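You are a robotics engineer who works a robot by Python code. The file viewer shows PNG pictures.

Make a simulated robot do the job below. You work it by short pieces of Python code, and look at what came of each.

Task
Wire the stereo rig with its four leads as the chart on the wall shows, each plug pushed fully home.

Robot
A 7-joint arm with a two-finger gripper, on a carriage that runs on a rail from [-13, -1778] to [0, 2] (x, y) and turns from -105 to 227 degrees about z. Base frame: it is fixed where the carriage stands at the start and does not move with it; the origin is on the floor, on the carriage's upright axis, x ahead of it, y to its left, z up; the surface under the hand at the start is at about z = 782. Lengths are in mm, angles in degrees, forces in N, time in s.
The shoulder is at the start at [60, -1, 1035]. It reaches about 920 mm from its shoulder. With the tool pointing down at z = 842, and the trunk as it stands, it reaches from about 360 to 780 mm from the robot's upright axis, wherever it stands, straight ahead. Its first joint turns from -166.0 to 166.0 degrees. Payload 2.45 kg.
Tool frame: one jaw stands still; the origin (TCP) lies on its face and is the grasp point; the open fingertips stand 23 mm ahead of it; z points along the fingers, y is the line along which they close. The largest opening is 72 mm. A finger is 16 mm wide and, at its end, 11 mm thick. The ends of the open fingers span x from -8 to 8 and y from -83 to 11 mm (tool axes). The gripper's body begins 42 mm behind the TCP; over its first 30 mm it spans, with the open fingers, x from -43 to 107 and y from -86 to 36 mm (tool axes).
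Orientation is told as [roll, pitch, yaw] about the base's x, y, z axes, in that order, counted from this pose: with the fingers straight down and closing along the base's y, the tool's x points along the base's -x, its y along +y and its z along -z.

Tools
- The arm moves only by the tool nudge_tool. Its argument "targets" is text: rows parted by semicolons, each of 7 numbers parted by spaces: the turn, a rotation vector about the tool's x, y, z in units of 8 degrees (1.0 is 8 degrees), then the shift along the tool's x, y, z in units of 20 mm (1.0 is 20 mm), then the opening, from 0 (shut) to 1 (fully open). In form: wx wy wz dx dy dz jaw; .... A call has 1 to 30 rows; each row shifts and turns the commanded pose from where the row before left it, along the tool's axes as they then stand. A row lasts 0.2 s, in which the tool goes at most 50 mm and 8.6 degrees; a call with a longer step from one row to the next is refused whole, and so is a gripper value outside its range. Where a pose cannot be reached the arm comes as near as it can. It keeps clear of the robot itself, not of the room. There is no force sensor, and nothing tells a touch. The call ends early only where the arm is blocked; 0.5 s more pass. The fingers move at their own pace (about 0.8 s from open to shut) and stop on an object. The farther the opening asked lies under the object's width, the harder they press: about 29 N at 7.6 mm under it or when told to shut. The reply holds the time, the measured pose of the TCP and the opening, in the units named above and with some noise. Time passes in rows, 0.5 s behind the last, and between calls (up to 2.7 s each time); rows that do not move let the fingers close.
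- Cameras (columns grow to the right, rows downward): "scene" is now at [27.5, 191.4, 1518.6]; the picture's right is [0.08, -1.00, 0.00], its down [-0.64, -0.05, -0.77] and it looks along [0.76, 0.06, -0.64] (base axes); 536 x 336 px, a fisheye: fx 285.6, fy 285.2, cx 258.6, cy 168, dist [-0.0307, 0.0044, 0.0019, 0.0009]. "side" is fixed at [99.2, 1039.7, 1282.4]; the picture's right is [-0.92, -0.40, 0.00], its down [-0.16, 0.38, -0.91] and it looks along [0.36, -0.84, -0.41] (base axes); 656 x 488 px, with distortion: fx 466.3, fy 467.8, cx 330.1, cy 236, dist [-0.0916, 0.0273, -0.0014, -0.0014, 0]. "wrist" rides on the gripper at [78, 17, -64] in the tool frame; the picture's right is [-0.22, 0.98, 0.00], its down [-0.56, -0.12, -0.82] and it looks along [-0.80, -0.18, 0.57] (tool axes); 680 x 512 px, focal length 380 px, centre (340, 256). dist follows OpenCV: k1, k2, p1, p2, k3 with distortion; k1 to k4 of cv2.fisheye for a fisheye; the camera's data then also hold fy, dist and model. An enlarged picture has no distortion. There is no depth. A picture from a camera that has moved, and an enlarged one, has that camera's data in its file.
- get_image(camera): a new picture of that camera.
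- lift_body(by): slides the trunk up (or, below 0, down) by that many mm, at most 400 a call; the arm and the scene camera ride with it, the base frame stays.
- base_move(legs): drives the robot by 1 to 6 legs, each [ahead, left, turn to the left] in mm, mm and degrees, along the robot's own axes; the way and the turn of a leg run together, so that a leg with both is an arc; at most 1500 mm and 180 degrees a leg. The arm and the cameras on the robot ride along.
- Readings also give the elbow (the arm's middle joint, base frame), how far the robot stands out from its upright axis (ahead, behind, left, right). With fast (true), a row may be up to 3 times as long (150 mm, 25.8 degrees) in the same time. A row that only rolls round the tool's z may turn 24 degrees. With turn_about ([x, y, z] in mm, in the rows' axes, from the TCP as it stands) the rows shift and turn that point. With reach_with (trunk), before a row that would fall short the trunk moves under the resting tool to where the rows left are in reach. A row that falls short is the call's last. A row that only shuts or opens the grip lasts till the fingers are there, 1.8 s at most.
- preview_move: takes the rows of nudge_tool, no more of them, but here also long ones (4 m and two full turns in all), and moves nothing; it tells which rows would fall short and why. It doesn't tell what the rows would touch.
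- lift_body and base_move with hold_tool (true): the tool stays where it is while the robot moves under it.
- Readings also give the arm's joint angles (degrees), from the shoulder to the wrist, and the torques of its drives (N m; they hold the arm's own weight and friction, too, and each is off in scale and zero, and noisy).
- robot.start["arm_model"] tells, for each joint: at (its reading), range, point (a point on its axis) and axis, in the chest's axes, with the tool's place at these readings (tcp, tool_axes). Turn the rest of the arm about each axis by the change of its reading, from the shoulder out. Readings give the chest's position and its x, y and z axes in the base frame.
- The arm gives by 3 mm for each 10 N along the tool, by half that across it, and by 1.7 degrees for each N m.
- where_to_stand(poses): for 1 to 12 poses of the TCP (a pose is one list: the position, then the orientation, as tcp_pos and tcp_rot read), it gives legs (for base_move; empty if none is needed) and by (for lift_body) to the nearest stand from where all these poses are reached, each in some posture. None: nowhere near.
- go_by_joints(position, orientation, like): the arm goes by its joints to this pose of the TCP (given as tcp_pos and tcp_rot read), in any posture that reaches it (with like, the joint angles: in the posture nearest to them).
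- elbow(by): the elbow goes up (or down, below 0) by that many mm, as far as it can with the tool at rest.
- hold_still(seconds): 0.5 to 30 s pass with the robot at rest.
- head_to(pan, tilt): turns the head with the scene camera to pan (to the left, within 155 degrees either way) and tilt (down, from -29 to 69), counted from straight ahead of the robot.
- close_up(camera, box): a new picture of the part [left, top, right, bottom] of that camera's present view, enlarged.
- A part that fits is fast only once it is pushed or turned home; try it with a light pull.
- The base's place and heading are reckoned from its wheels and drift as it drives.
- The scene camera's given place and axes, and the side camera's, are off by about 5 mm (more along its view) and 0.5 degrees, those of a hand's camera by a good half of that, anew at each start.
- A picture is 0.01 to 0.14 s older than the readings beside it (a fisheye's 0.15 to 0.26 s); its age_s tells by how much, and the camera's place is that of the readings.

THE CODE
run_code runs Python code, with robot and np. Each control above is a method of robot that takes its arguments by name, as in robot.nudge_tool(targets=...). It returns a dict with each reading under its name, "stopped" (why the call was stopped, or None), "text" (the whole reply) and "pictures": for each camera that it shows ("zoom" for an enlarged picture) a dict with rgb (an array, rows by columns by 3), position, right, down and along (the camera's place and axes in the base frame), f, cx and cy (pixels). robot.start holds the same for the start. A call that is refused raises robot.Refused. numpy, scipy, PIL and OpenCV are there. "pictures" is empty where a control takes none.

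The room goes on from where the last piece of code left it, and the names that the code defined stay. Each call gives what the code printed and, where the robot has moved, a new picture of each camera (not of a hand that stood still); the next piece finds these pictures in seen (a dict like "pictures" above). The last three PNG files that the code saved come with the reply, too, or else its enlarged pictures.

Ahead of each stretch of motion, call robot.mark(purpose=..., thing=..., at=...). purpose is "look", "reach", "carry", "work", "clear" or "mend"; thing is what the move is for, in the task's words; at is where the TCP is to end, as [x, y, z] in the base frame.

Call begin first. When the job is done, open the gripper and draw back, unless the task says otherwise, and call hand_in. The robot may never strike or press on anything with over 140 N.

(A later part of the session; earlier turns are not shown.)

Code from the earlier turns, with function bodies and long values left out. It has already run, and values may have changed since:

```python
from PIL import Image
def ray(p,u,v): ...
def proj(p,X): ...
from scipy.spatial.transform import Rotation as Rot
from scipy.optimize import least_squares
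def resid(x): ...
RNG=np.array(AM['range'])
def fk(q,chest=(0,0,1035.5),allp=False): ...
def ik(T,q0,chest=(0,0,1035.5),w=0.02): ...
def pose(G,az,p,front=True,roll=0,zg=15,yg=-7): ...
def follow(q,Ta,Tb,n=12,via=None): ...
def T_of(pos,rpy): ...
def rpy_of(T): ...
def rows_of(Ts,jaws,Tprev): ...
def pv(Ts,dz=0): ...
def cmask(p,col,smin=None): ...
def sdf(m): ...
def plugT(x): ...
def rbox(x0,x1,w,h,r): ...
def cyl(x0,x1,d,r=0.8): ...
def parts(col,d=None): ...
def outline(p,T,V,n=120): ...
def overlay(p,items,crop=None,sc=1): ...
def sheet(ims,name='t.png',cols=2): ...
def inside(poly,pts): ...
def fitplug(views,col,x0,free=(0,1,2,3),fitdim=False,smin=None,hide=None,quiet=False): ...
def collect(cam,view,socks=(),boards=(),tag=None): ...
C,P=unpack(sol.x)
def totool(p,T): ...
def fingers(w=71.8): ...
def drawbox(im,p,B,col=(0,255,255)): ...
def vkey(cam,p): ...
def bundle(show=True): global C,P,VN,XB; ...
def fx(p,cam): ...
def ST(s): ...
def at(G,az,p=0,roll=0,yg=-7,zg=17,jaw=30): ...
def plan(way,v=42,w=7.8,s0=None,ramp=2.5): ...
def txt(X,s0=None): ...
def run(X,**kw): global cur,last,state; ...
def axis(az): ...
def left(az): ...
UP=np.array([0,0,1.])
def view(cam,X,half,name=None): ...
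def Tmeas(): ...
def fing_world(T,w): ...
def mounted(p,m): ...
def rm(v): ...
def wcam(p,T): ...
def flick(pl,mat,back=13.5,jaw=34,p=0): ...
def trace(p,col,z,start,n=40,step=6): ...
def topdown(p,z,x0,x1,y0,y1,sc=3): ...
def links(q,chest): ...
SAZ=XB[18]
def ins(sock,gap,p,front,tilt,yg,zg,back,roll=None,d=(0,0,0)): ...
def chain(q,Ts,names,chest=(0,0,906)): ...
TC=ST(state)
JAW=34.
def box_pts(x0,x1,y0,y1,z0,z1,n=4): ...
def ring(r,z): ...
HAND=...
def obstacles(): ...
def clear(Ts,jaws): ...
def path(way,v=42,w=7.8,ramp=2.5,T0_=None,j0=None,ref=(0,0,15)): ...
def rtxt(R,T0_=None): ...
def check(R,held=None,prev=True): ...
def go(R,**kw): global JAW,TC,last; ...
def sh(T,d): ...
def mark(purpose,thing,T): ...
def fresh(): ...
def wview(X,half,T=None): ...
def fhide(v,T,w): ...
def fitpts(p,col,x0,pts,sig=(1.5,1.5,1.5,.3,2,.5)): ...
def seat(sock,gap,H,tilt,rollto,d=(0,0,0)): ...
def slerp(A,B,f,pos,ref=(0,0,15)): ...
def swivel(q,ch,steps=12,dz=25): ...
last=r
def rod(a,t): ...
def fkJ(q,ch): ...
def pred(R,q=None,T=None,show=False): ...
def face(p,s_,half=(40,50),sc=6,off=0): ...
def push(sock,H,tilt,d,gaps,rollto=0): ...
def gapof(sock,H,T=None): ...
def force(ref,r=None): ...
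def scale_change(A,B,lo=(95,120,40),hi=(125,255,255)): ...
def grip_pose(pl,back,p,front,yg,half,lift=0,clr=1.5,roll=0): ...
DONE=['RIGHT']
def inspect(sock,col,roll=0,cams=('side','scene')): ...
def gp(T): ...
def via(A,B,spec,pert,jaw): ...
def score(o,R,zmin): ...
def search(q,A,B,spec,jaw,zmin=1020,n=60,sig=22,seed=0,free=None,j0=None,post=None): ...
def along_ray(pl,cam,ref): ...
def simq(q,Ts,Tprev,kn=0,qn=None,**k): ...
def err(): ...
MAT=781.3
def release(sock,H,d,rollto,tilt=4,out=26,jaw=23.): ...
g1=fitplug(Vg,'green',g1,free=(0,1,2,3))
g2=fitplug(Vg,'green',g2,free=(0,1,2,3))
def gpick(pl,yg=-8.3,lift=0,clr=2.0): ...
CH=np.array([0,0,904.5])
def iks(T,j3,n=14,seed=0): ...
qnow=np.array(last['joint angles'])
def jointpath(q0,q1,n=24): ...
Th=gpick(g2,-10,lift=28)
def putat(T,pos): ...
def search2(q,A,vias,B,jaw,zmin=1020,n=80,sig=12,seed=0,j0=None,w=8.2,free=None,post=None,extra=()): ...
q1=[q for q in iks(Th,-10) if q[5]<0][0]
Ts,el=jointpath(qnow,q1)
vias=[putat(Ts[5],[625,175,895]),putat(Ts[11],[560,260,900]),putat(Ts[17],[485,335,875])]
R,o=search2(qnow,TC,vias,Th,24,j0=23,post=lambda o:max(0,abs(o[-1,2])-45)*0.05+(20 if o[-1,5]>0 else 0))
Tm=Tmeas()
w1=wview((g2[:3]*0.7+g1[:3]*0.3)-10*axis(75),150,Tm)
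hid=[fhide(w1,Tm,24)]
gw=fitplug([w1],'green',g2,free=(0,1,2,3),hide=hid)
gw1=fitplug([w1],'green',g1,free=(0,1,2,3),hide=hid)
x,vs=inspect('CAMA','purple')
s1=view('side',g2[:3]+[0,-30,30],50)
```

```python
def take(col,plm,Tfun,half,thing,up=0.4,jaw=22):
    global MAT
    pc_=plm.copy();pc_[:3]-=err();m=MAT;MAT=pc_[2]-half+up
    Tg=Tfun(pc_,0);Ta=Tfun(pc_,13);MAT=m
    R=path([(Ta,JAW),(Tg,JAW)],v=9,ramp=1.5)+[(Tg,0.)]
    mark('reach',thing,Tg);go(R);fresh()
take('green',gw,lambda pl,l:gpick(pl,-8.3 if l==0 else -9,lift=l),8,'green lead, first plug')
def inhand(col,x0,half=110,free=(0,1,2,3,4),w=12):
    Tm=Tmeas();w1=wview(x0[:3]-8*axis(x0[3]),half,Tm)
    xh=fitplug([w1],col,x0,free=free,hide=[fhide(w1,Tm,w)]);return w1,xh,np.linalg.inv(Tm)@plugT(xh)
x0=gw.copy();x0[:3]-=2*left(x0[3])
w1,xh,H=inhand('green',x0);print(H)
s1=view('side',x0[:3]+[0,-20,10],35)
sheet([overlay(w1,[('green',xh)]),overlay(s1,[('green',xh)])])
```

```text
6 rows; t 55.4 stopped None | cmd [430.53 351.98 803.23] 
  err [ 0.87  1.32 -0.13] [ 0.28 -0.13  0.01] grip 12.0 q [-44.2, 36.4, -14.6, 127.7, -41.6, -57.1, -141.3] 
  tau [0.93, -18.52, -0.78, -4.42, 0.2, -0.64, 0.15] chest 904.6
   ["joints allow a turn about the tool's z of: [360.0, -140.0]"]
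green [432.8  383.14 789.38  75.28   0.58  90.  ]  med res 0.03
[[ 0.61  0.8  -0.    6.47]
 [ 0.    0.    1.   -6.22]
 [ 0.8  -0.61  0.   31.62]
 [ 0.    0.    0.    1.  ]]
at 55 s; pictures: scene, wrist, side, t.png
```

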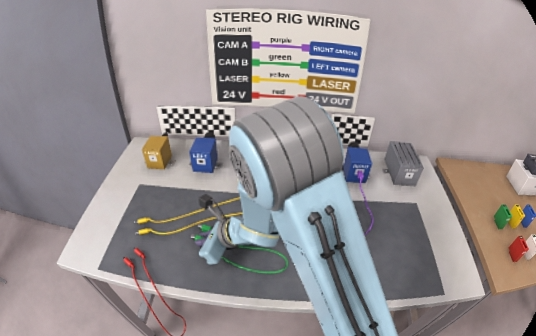

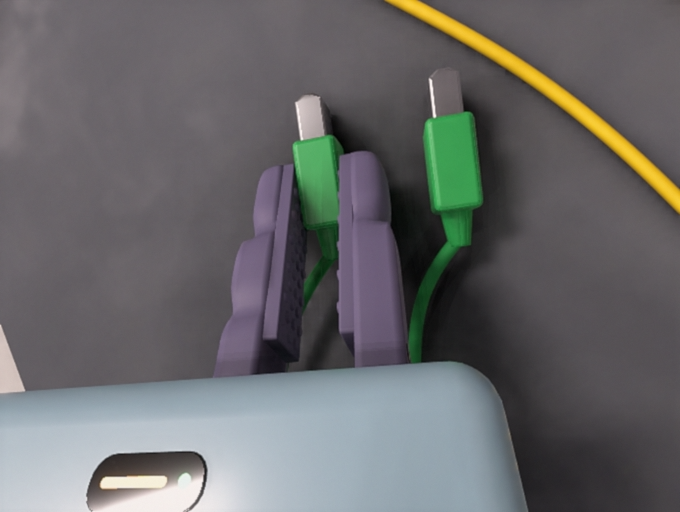

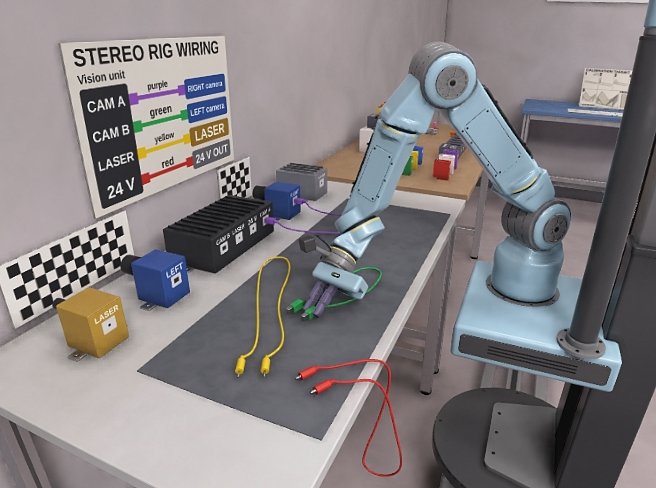

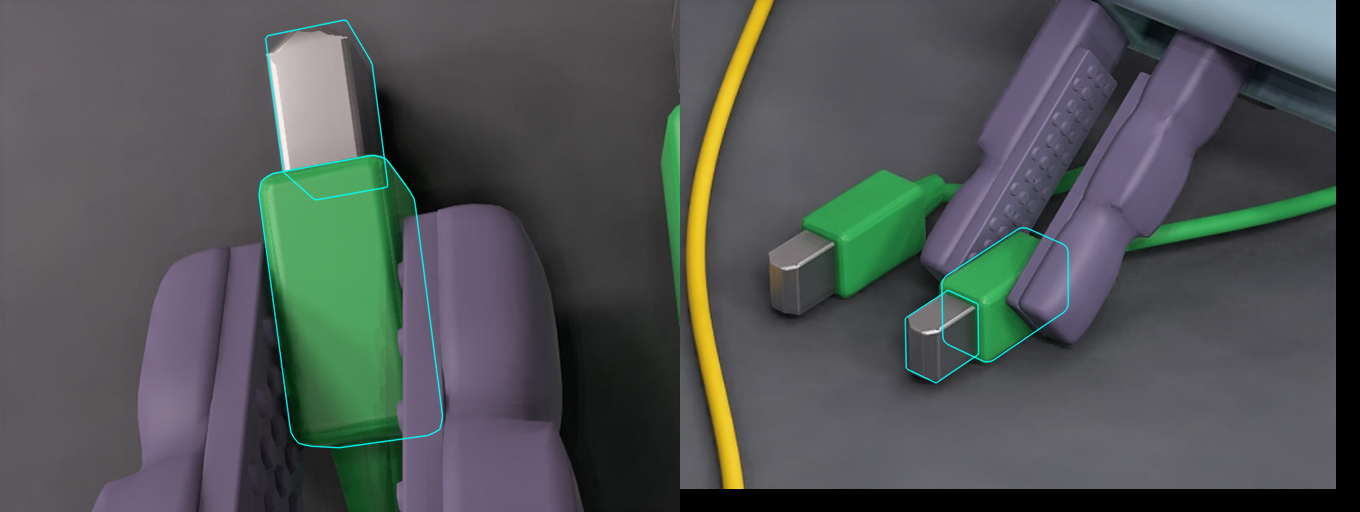

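```python
Tpre=seat('LEFT',23,H,5,180,(0,-1,4.5));G0=gp(TC)
vias=[slerp(TC,Tpre,0.05,G0+[2,0,36]),slerp(TC,Tpre,0.42,[505,392,878]),slerp(TC,Tpre,0.82,[598,410,868])]
R=path([(T,0) for T in vias]+[(Tpre,0)],ramp=2.2);o=pred(R+[(seat('LEFT',-3,H,4,180),0)]);check(R,12)
assert o[:,9].min()>1000 and o[:,10].max()<1
mark('carry','green lead, plug for the LEFT camera',Tpre);r=go(R);fresh();ref=last
w2=wview(P['LEFT']-[18,0,0],140,TC);s1=view('side',P['LEFT']-[15,0,0],25);s2=view('side',[580,340,820],90)
Pl=TC@H
sheet([overlay(w2,[('green',Pl)]),face(w2,'LEFT',(25,25),10),overlay(s1,[('green',Pl)]),s2['rgb']])
```

```text
pred q [-25.  58.  13.  92.  12. -64. -81.] elbow [ 385.  160. 1091.] min elbow z 1091.0 max err 0.0 limit margin [120.  60. 133.  19. 120.  95.  32.]
17 rows
near: {'fing-table': (10.9, 0), 'body-table': (14.9, 16), 'wrist-table': (15.2, 16), 'cam-table': (16.0, 16), 'flange-table': (15.4, 16)}
every row is in reach
17 rows; t 59.3 stopped None | cmd [646.49 412.1  828.45] 
  err [ 3.11 -1.8  -1.15] [ 0.1  -0.19  0.02] grip 12.0 q [-25.2, 55.1, 13.5, 97.7, 14.8, -66.4, -81.4] 
  tau [0.55, -25.6, 2.45, -6.19, -0.34, -1.17, -0.03] chest 904.6
   ["joints allow a turn about the tool's z of: [360.0, -220.0]"]
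at 59 s; pictures: scene, wrist, side, t.png
```

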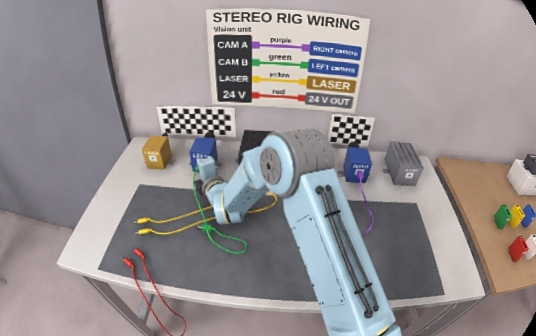

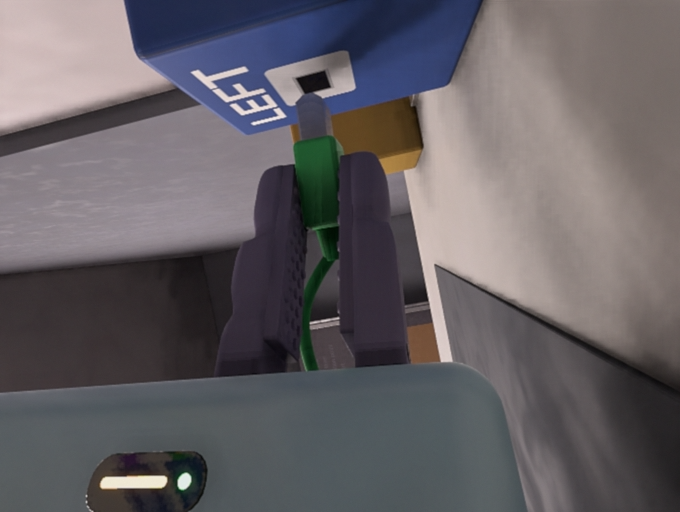

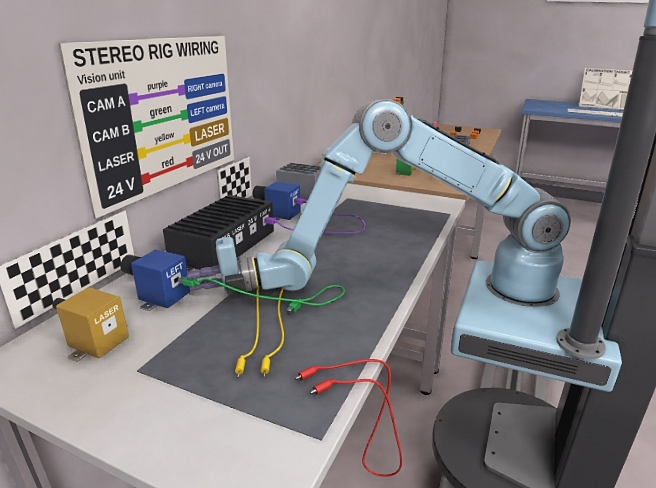

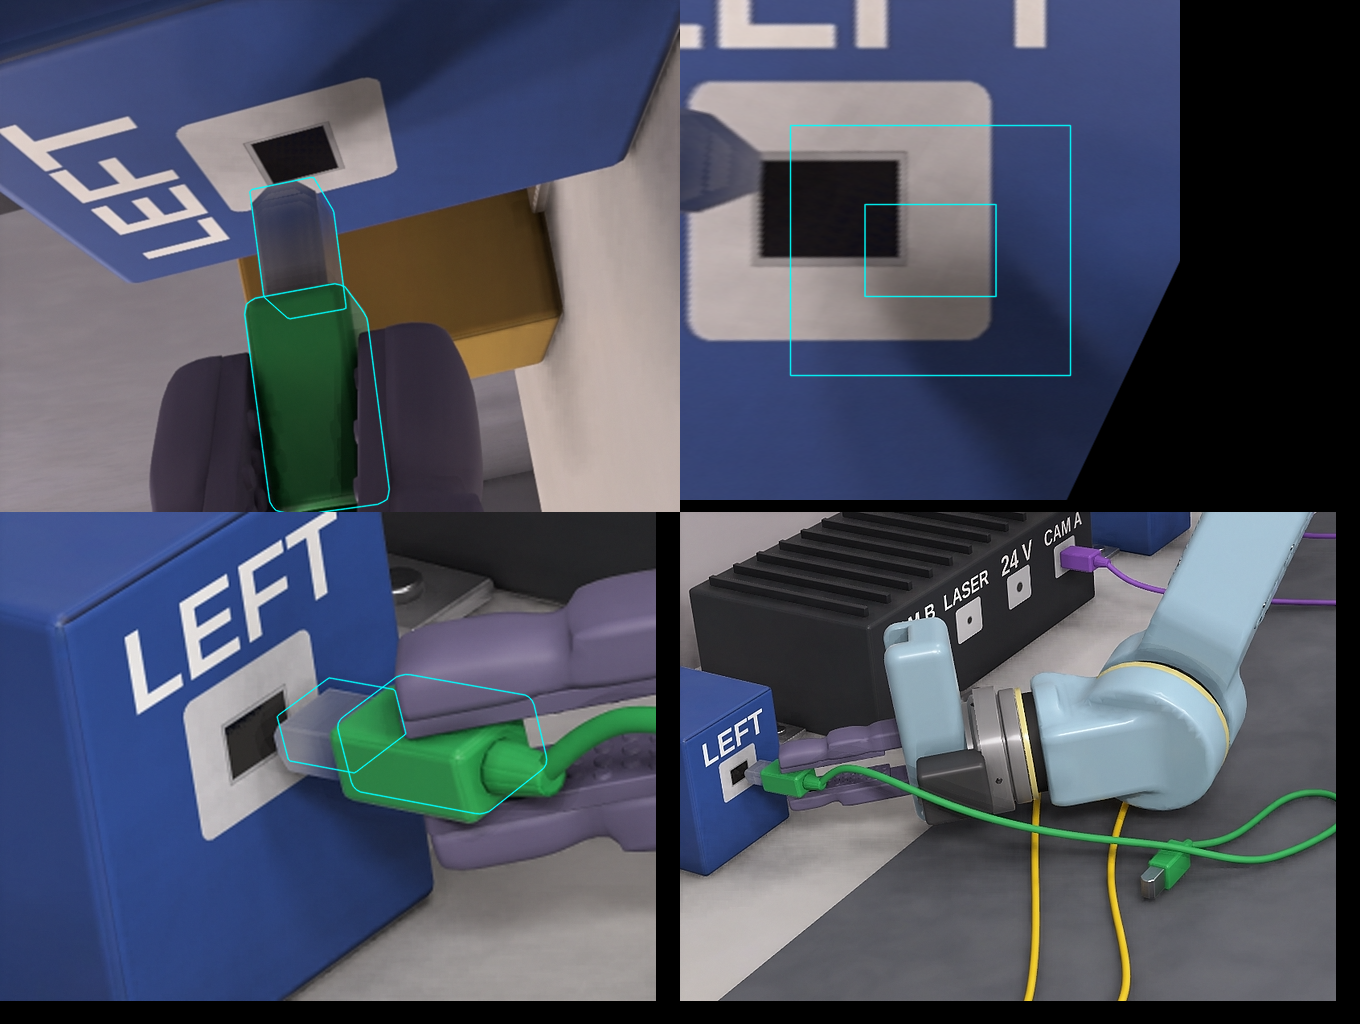

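```python
def x_of(T):
    e=Rot.from_matrix(T[:3,:3]).as_euler('ZYX',degrees=True);return np.r_[T[:3,3],e[0],-e[1],e[2]]
def offset(sock,col,H,wv,uv,sv,w=12,smin=None):
    Q=TC@H;xs=fitplug([sv],col,x_of(sh(Q,err())),free=(1,2) ,hide=[fhide(sv,Tmeas(),w)],quiet=True,smin=smin)
    xs=fitplug([sv],col,xs,free=(0,2),hide=[fhide(sv,Tmeas()+0,w)],smin=smin)
    o,u=ray(wv,*uv);o2=sv['position'];u2=(xs[:3]-o2)/np.linalg.norm(xs[:3]-o2);M=np.eye(3)-np.outer(u2,u2)
    A=-M@u;b_=M@(o2-P[sock]-Q[:3,3]+o);t=(A@b_)/(A@A);Sx=o+t*u
    print('socket in commanded frame minus P',Sx-P[sock],'miss',np.linalg.norm(A*t-b_).round(2));return Sx-P[sock],xs
dd,xs=offset('LEFT','green',H,w2,(294.5,153),s1)
def plate_pnp(wv,sock,uv4):
    """outer corners of the socket's bevel, to get the depth from its size"""
    K=np.array([[7.3,5.4],[-7.3,5.4],[-7.3,-5.4],[7.3,-5.4]])
    f=lambda d:(proj(wv,P[sock]+d+K[:,:1]*left(SAZ)+K[:,1:]*UP)-np.array(uv4)).ravel()
    return least_squares(f,np.zeros(3)).x
Sx=dd+P['LEFT'];Pk=P['LEFT'].copy();P['LEFT']=Sx;im=face(w2,'LEFT',(25,25),10);P['LEFT']=Pk
sheet([im,overlay(s1,[('green',xs)])])
```

```text
green [679.14 424.68 828.92  -0.61  -3.98 176.97]  med res 0.09
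socket in commanded frame minus P [-3.25  1.62  3.41] miss 0.27
at 59 s; pictures: t.png
```

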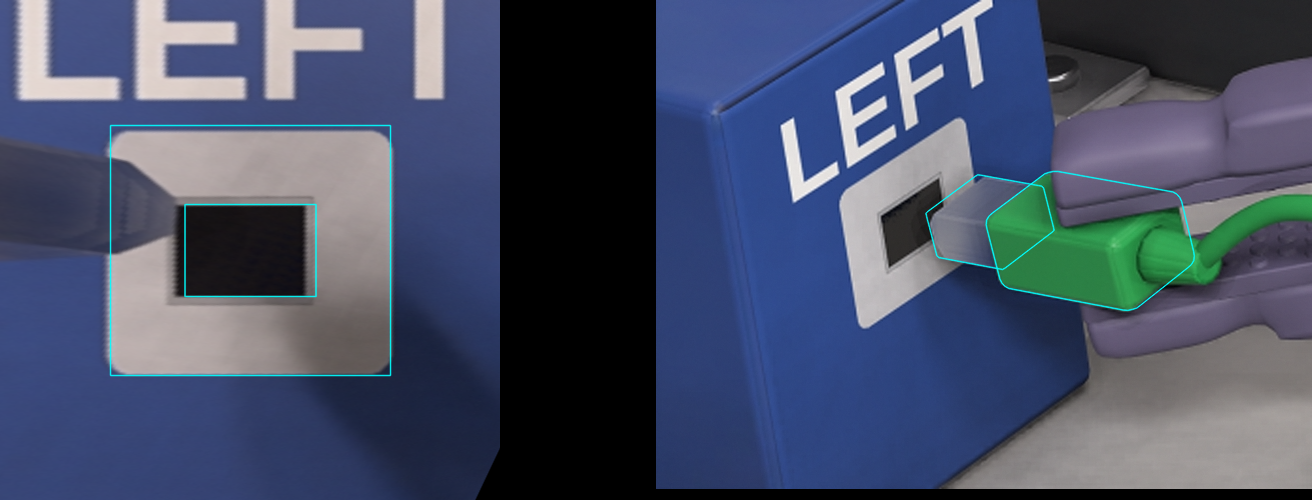

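```python
d=np.array([-3.4,1.9,3.4])
R=path([(seat('LEFT',16,H,5,180,d),0)],v=3.5,ramp=1);r=go(R);fresh();ref=last
w2=wview(P['LEFT']-[15,0,0],130,TC);s1=view('side',P['LEFT']-[15,0,0],25)
def wface(sock,d,wv):
    Pk=P[sock].copy();P[sock]=Pk+d;im=face(wv,sock,(25,25),10);P[sock]=Pk;return im
xs=fitplug([s1],'green',x_of(sh(TC@H,-d)),free=(0,2),hide=[fhide(s1,sh(TC,-d),12)]);print(xs[:3]-sh(TC@H,-d)[:3,3])
sheet([overlay(w2,[('green',TC@H)]),wface('LEFT',d,w2),overlay(s1,[('green',sh(TC@H,-d))])])
```

```text
3 rows; t 60.0 stopped None | cmd [650.09 414.94 827.35] 
  err [ 2.11  0.56 -1.15] [-0.1  -0.09  0.12] grip 12.0 q [-25.6, 55.4, 13.4, 96.7, 14.7, -65.6, -81.7] 
  tau [0.25, -25.4, 2.31, -6.07, -0.35, -1.1, 0.01] chest 904.6
   ["joints allow a turn about the tool's z of: [360.0, -220.0]"]
green [683.18 427.05 827.38  -0.61  -3.98 176.97]  med res 0.09
[ 0.15  0.   -0.01]
at 60 s; pictures: scene, wrist, side, t.png
```

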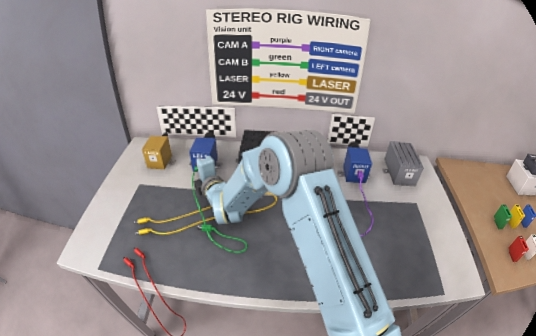

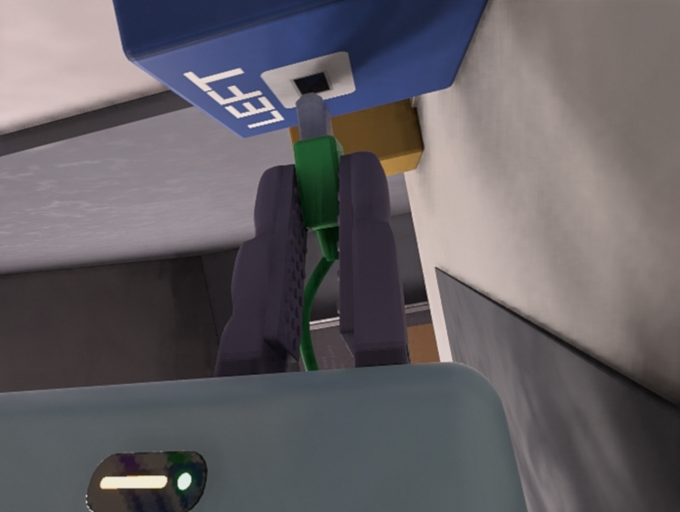

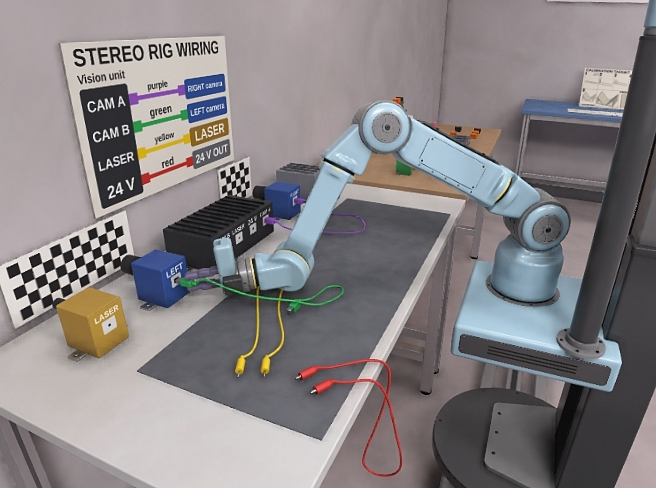

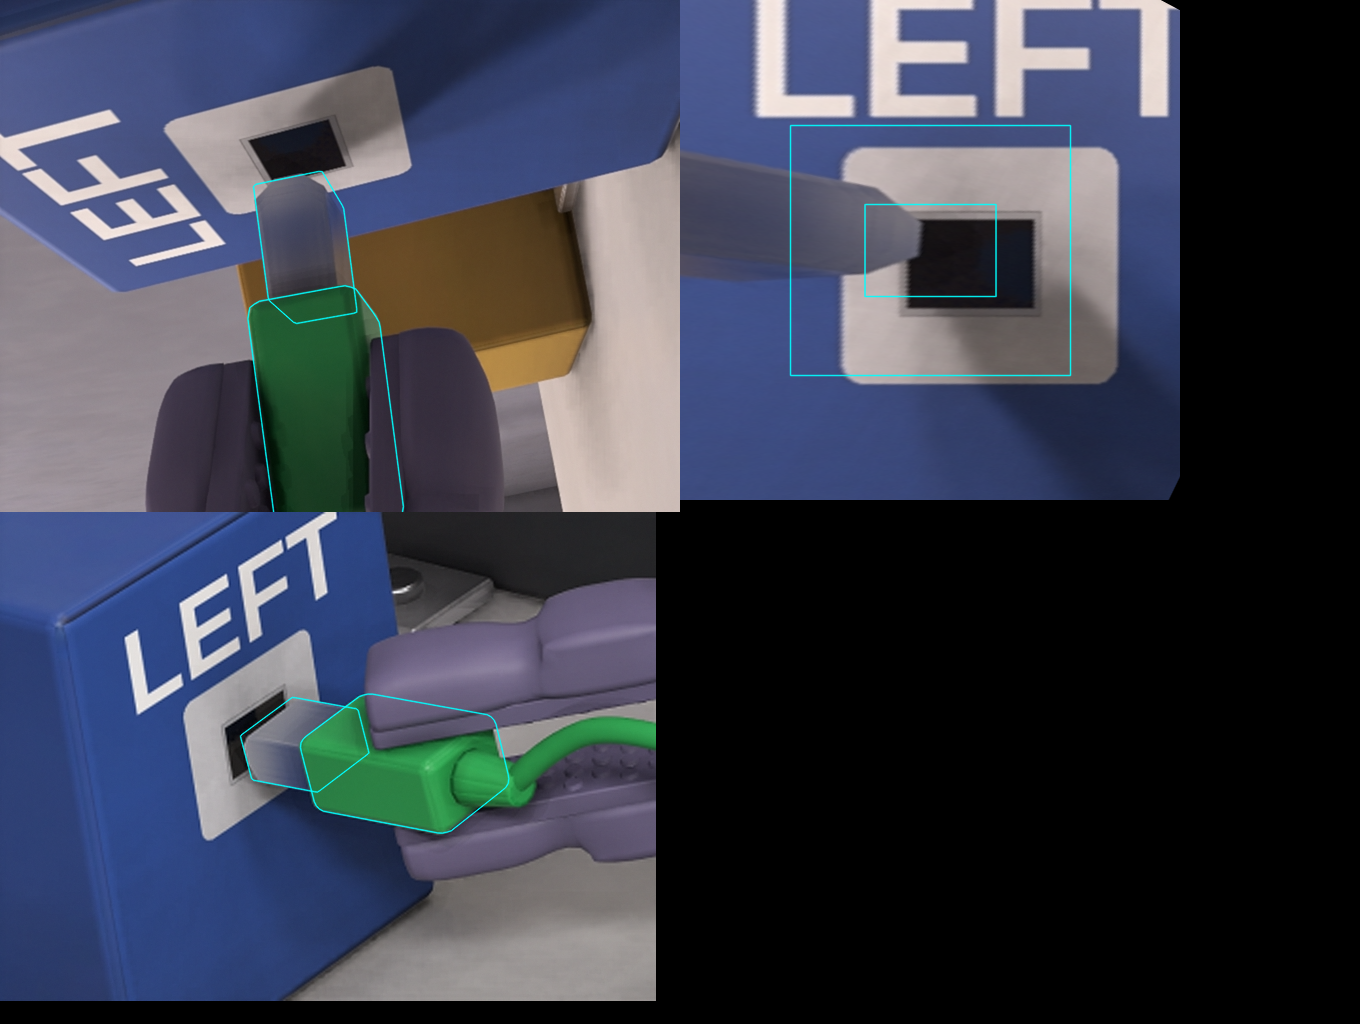

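```python
uv=proj(w2,P['LEFT']+d-3.95*left(SAZ)-1.4*UP)
d,xs=offset('LEFT','green',H,w2,uv,s1)
def home(sock,H,d,rollto,thing,tilts=(5,5,5,4.8,4.5,4.2,4,4,4),gaps=(14.5,12.5,10,7,4,1,-2,-4.5,-6)):
    R=push(sock,H,list(tilts),d,list(gaps),rollto);mark('work',thing,R[-1][0]);go(R);print('force',force(ref),'gap',gapof(sock,H));fresh()
home('LEFT',H,d,180,'green lead, push the plug home in the LEFT camera')
w2=wview(P['LEFT']-[10,0,0],110,Tmeas());s1=view('side',P['LEFT']-[15,0,0],25)
sheet([overlay(w2,[('green',Tmeas()@H)]),overlay(s1,[('green',np.r_[P['LEFT'],SAZ,0,0])])])
```

```text
green [681.74 428.53 828.51  -0.61  -3.98 176.97]  med res 0.09
socket in commanded frame minus P [-2.27  0.57  2.29] miss 0.11
9 rows; t 62.1 stopped None | cmd [673.25 413.44 825.11] 
  err [-5.25 -0.24 -1.31] [0.16 0.24 0.22] grip 11.7 q [-24.9, 57.0, 13.0, 93.4, 12.4, -64.2, -80.7] 
  tau [4.65, -27.93, 0.03, -12.22, 0.52, -1.25, 0.11] chest 903.1
   ["joints allow a turn about the tool's z of: [360.0, -220.0]"]
force [18.48  6.12  1.46] gap [1.55 0.38 1.23]
at 62 s; pictures: scene, wrist, side, t.png
```

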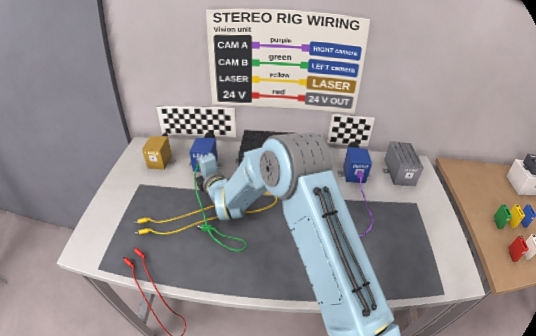

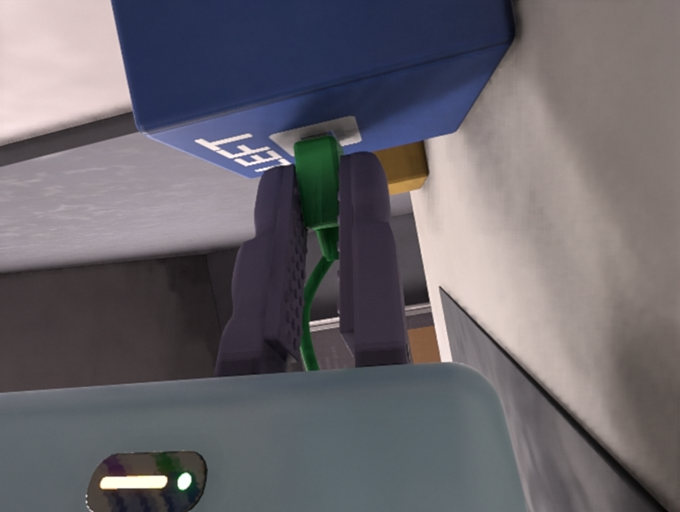

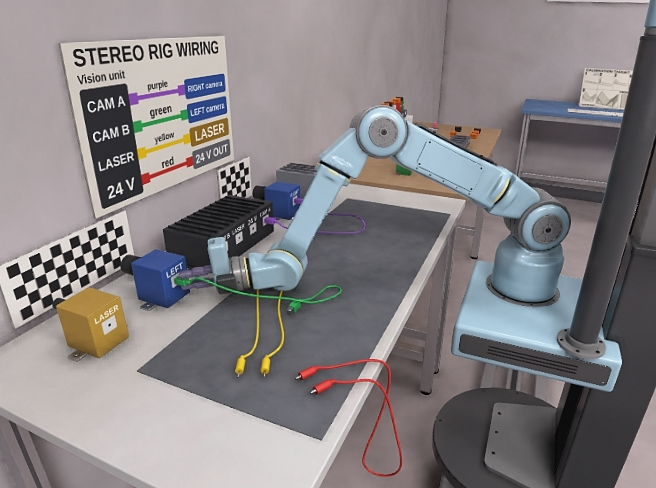

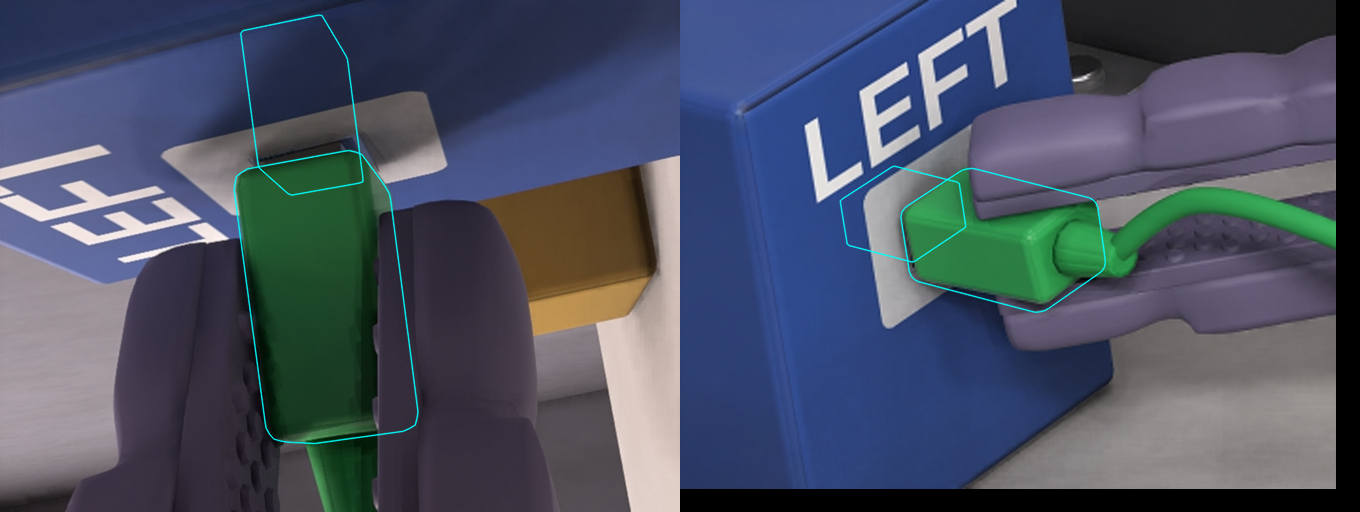

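```python
w3=wview(P['LEFT']-[2,0,0],57,Tmeas());Image.fromarray(np.clip(w3['rgb']*1.6,0,255).astype(np.uint8)).save('w3.png')
def seated(sock,col,hide=False,roll=0):
    v=view('side',P[sock]-[12,0,0],22);x=np.r_[P[sock],SAZ,0,roll]
    xs=fitplug([v],col,x,free=(0,2,4),hide=[fhide(v,Tmeas(),12)] if hide else None,quiet=True);print(sock,'gap',round(P[sock][0]-xs[0],2),'dz',round(xs[2]-P[sock][2],2),'pitch',xs[4].round(1));return overlay(v,[(col,xs)])
sheet([seated('LEFT','green',True),seated('CAMA','purple'),seated('RIGHT','purple')])
```

```text
LEFT gap 0.92 dz 0.26 pitch -4.3
CAMA gap 0.16 dz -0.14 pitch -3.5
RIGHT gap 0.15 dz -0.01 pitch -0.5
at 62 s; pictures: w3.png, t.png
```

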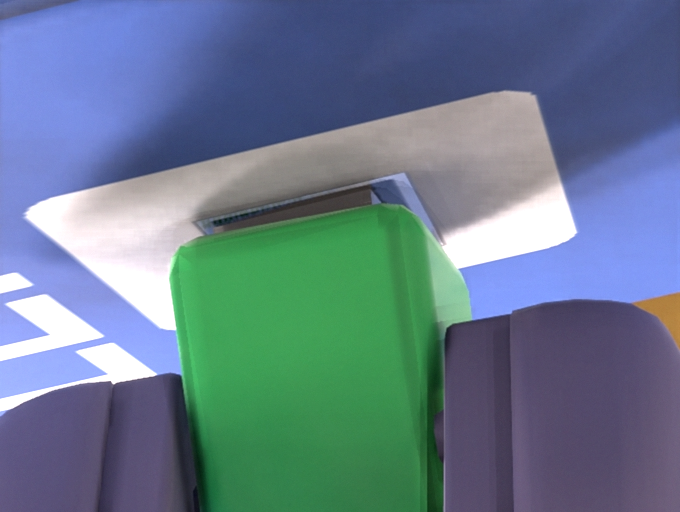

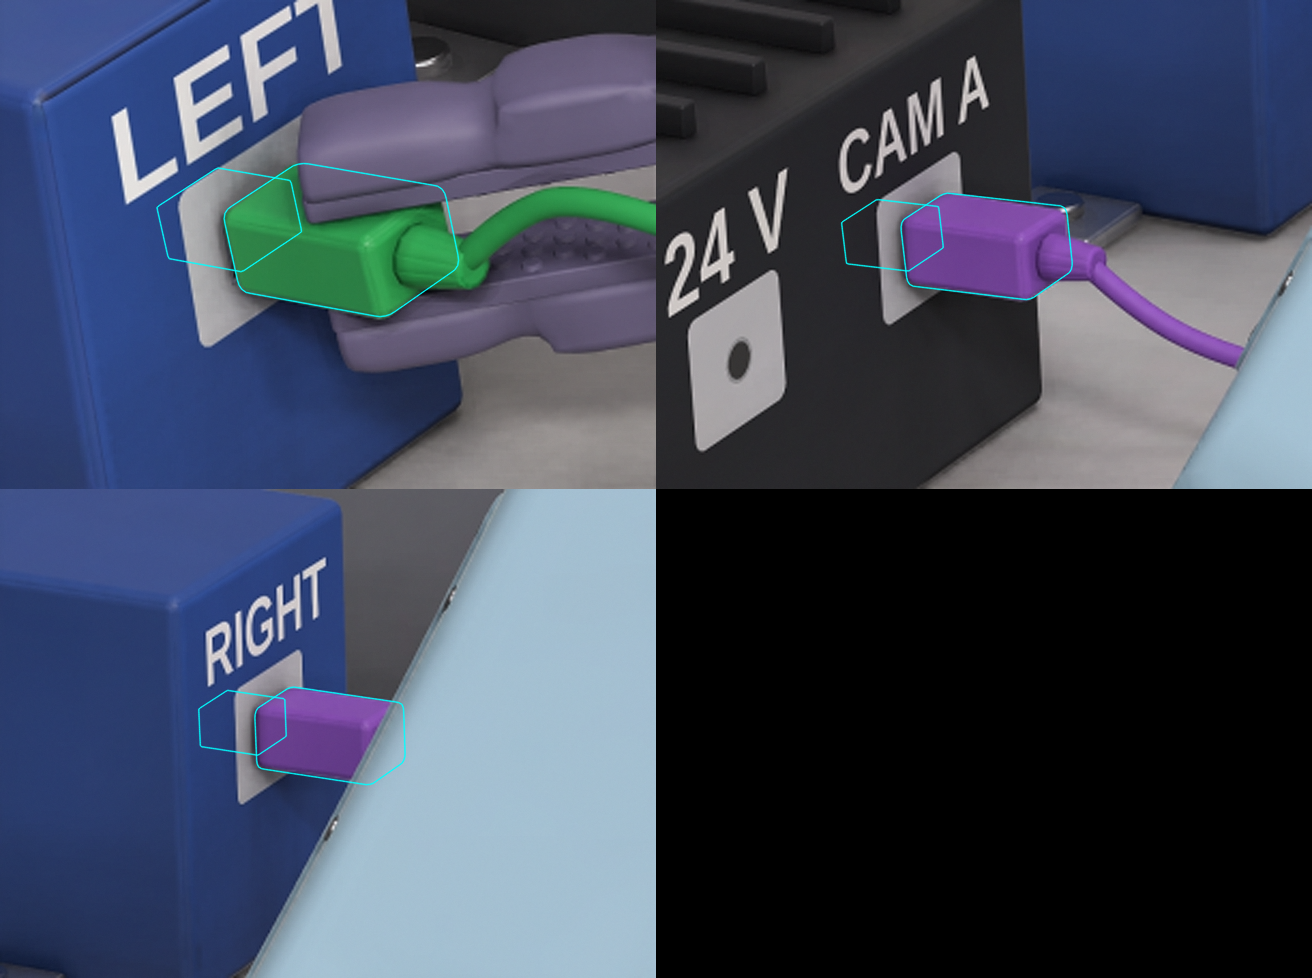

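```python
R=push('LEFT',H,[3.6,3.4],d+[0,-0.6,0],[-7.5,-9],180);check(R,12,prev=False);go(R);print('force',force(ref),'gap',gapof('LEFT',H));fresh()
w4=wview(P['LEFT']-[2,0,0],57,Tmeas())
sheet([np.clip(w4['rgb']*1.6,0,255).astype(np.uint8),seated('LEFT','green',True)])
```

```text
2 rows
near: {'body-table': (10.0, 1), 'cam-table': (10.3, 1), 'cam-VU': (8.4, 1), 'flange-table': (8.3, 1), 'wrist-table': (6.3, 1), 'fing-LEFT': (0.0, 0)}
2 rows; t 62.6 stopped None | cmd [676.28 412.84 824.73] 
  err [-8.28  0.16 -0.23] [-0.14  0.13  0.32] grip 11.7 q [-24.8, 57.3, 13.0, 93.2, 12.3, -64.9, -80.7] 
  tau [6.94, -26.6, -0.7, -12.54, 1.21, -0.83, 0.16] chest 903.2
   ["joints allow a turn about the tool's z of: [360.0, -220.0]"]
force [22.75  6.03 -0.57] gap [1.62 0.22 2.24]
LEFT gap 0.26 dz 0.13 pitch -4.1
at 63 s; pictures: scene, wrist, side, t.png
```

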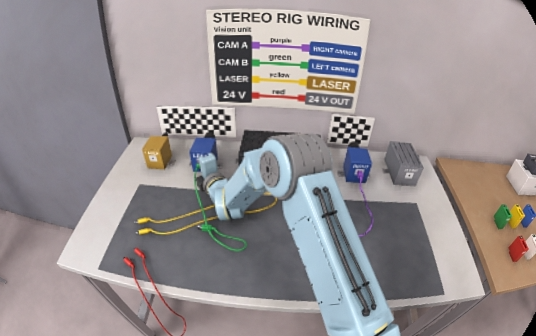

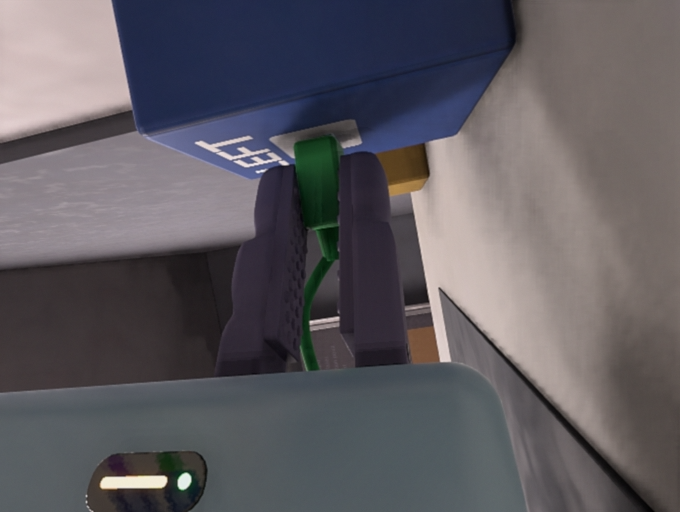

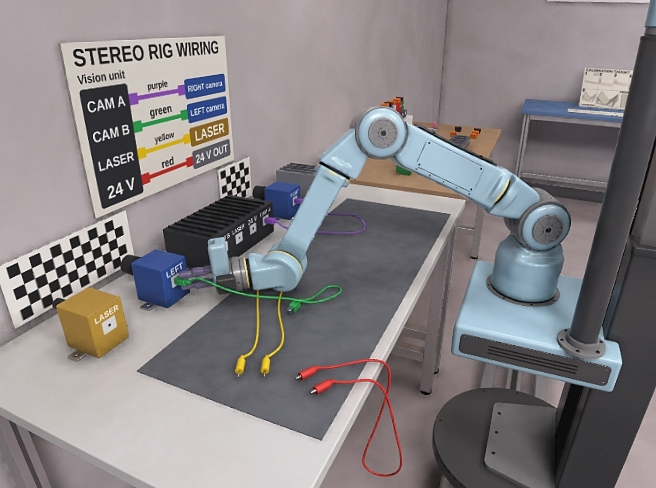

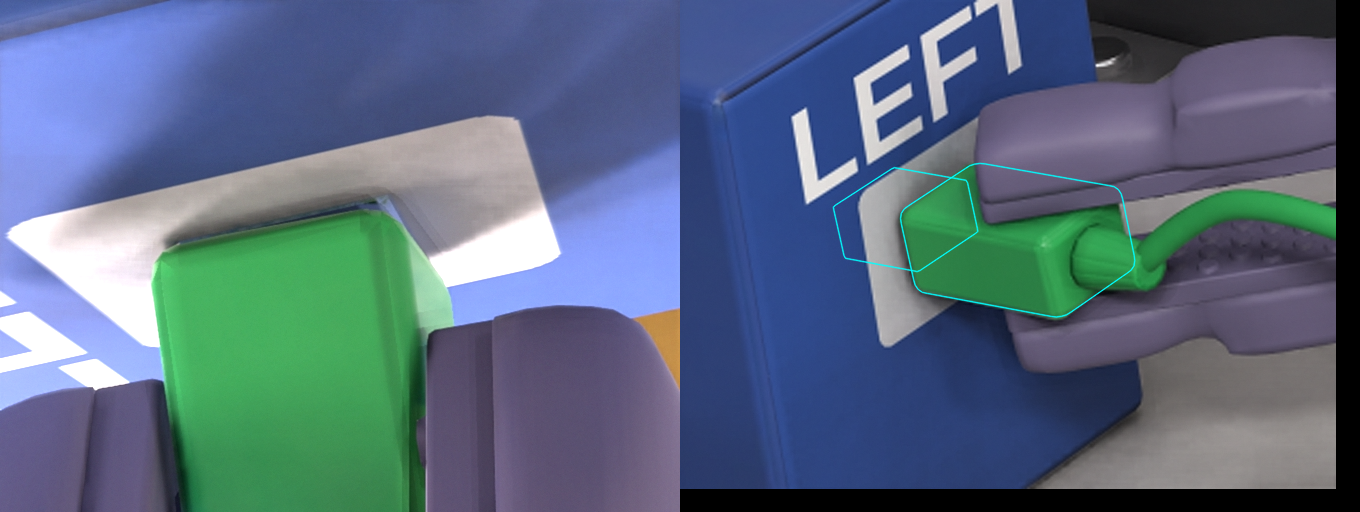

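```python
d=d+[0,-0.3,0]
R=push('LEFT',H,[3.6,4,4],d,[-4,0,2],180);mark('work','green lead, light pull on the plug in the LEFT camera',R[-1][0]);go(R);print('force',force(ref));fresh()
imA=seated('LEFT','green',True)
```

```text
3 rows; t 63.6 stopped None | cmd [665.25 413.21 825.2 ] 
  err [ 2.45  0.09 -0.4 ] [-0.16 -0.   -0.28] grip 11.8 q [-25.2, 56.9, 12.7, 93.5, 13.3, -64.5, -81.1] 
  tau [-1.4, -25.57, 3.35, -5.93, -0.63, -1.12, -0.03] chest 904.2
   ["joints allow a turn about the tool's z of: [360.0, -220.0]"]
force [-1.34  1.67  0.24]
LEFT gap 0.29 dz 0.15 pitch -4.1
at 64 s; pictures: scene, wrist, side, 287_zoom.png
```

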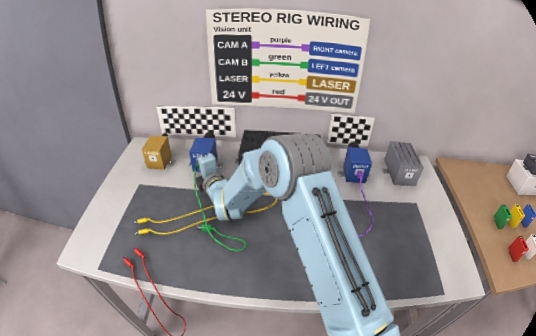

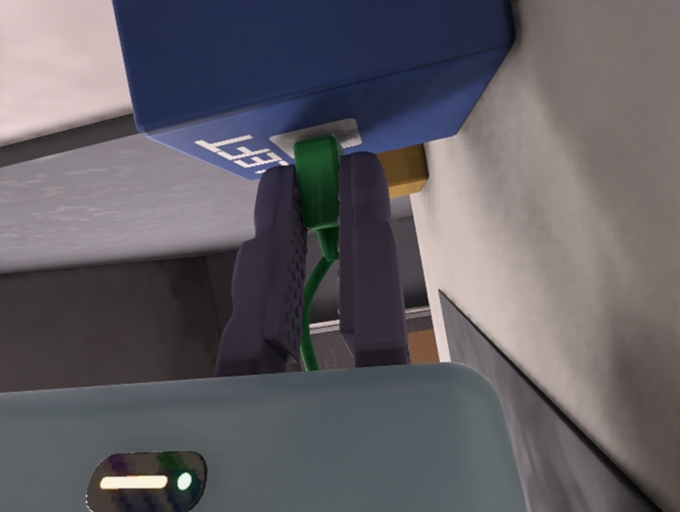

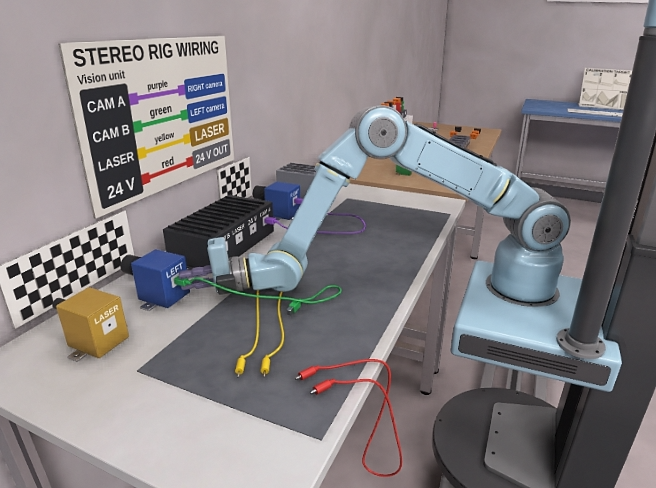

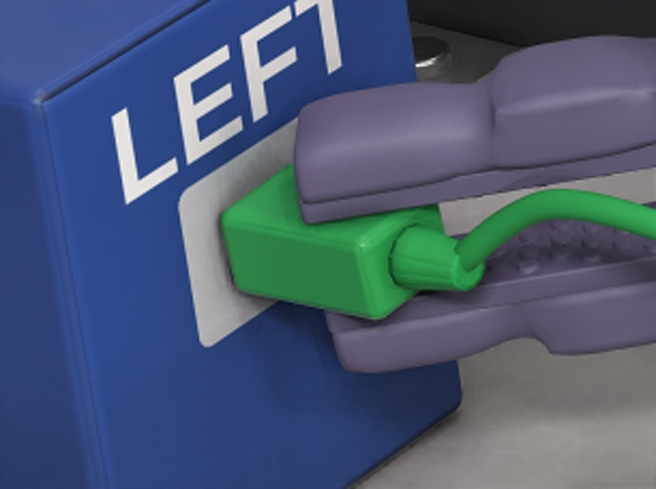

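```python
def release(sock,H,d,rollto,out,tilt=4,dist=22,jaw=23.,g=-0.2):
    T1=seat(sock,g,H,tilt,rollto,d);out=np.array(out,float)/np.linalg.norm(out)
    return [(T1,0.),(T1,jaw)]+path([(sh(T1,out*4+[0,0,-1.2]),jaw),(sh(T1,out*dist+[0,0,-0.3]),jaw),(sh(T1,out*(dist+14)+[0,0,34]),jaw)],T0_=T1,j0=jaw,v=15,ramp=1.5)
R=release('LEFT',H,d,180,(-0.5,-0.85,0),g=-0.6);check(R,prev=False);pred(R)
mark('clear','green lead, plug in the LEFT camera',R[-1][0]);go(R);DONE.append('LEFT');fresh()
imA=seated('LEFT','green')
s1=view('side',g1[:3]+[0,-20,10],45);e1=view('scene',g1[:3]+[20,-20,10],55)
sheet([imA,s1['rgb'],e1['rgb']])
```

```text
8 rows
near: {'body-table': (9.6, 2), 'cam-table': (10.2, 2), 'cam-VU': (16.8, 0), 'flange-table': (8.8, 2), 'wrist-table': (7.4, 2), 'fing-LEFT': (6.0, 1)}
pred q [-22.  51.  13. 101.  12. -66. -79.] elbow [ 368.  137. 1133.] min elbow z 1093.0 max err 0.0 limit margin [139.  61. 134.  46. 151.  96.  91.]
8 rows; t 65.6 stopped None | cmd [649.59 382.16 859.12] 
  err [ 1.91  1.04 -0.92] [-0.16 -0.   -0.28] grip 22.8 q [-23.0, 50.5, 12.7, 101.3, 12.4, -65.9, -79.3] 
  tau [0.53, -24.16, 2.14, -6.31, -0.37, -1.03, -0.05] chest 904.1
   ["joints allow a turn about the tool's z of: [360.0, -220.0]"]
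LEFT gap 1.56 dz 0.41 pitch -4.2
at 66 s; pictures: scene, wrist, side, t.png
```

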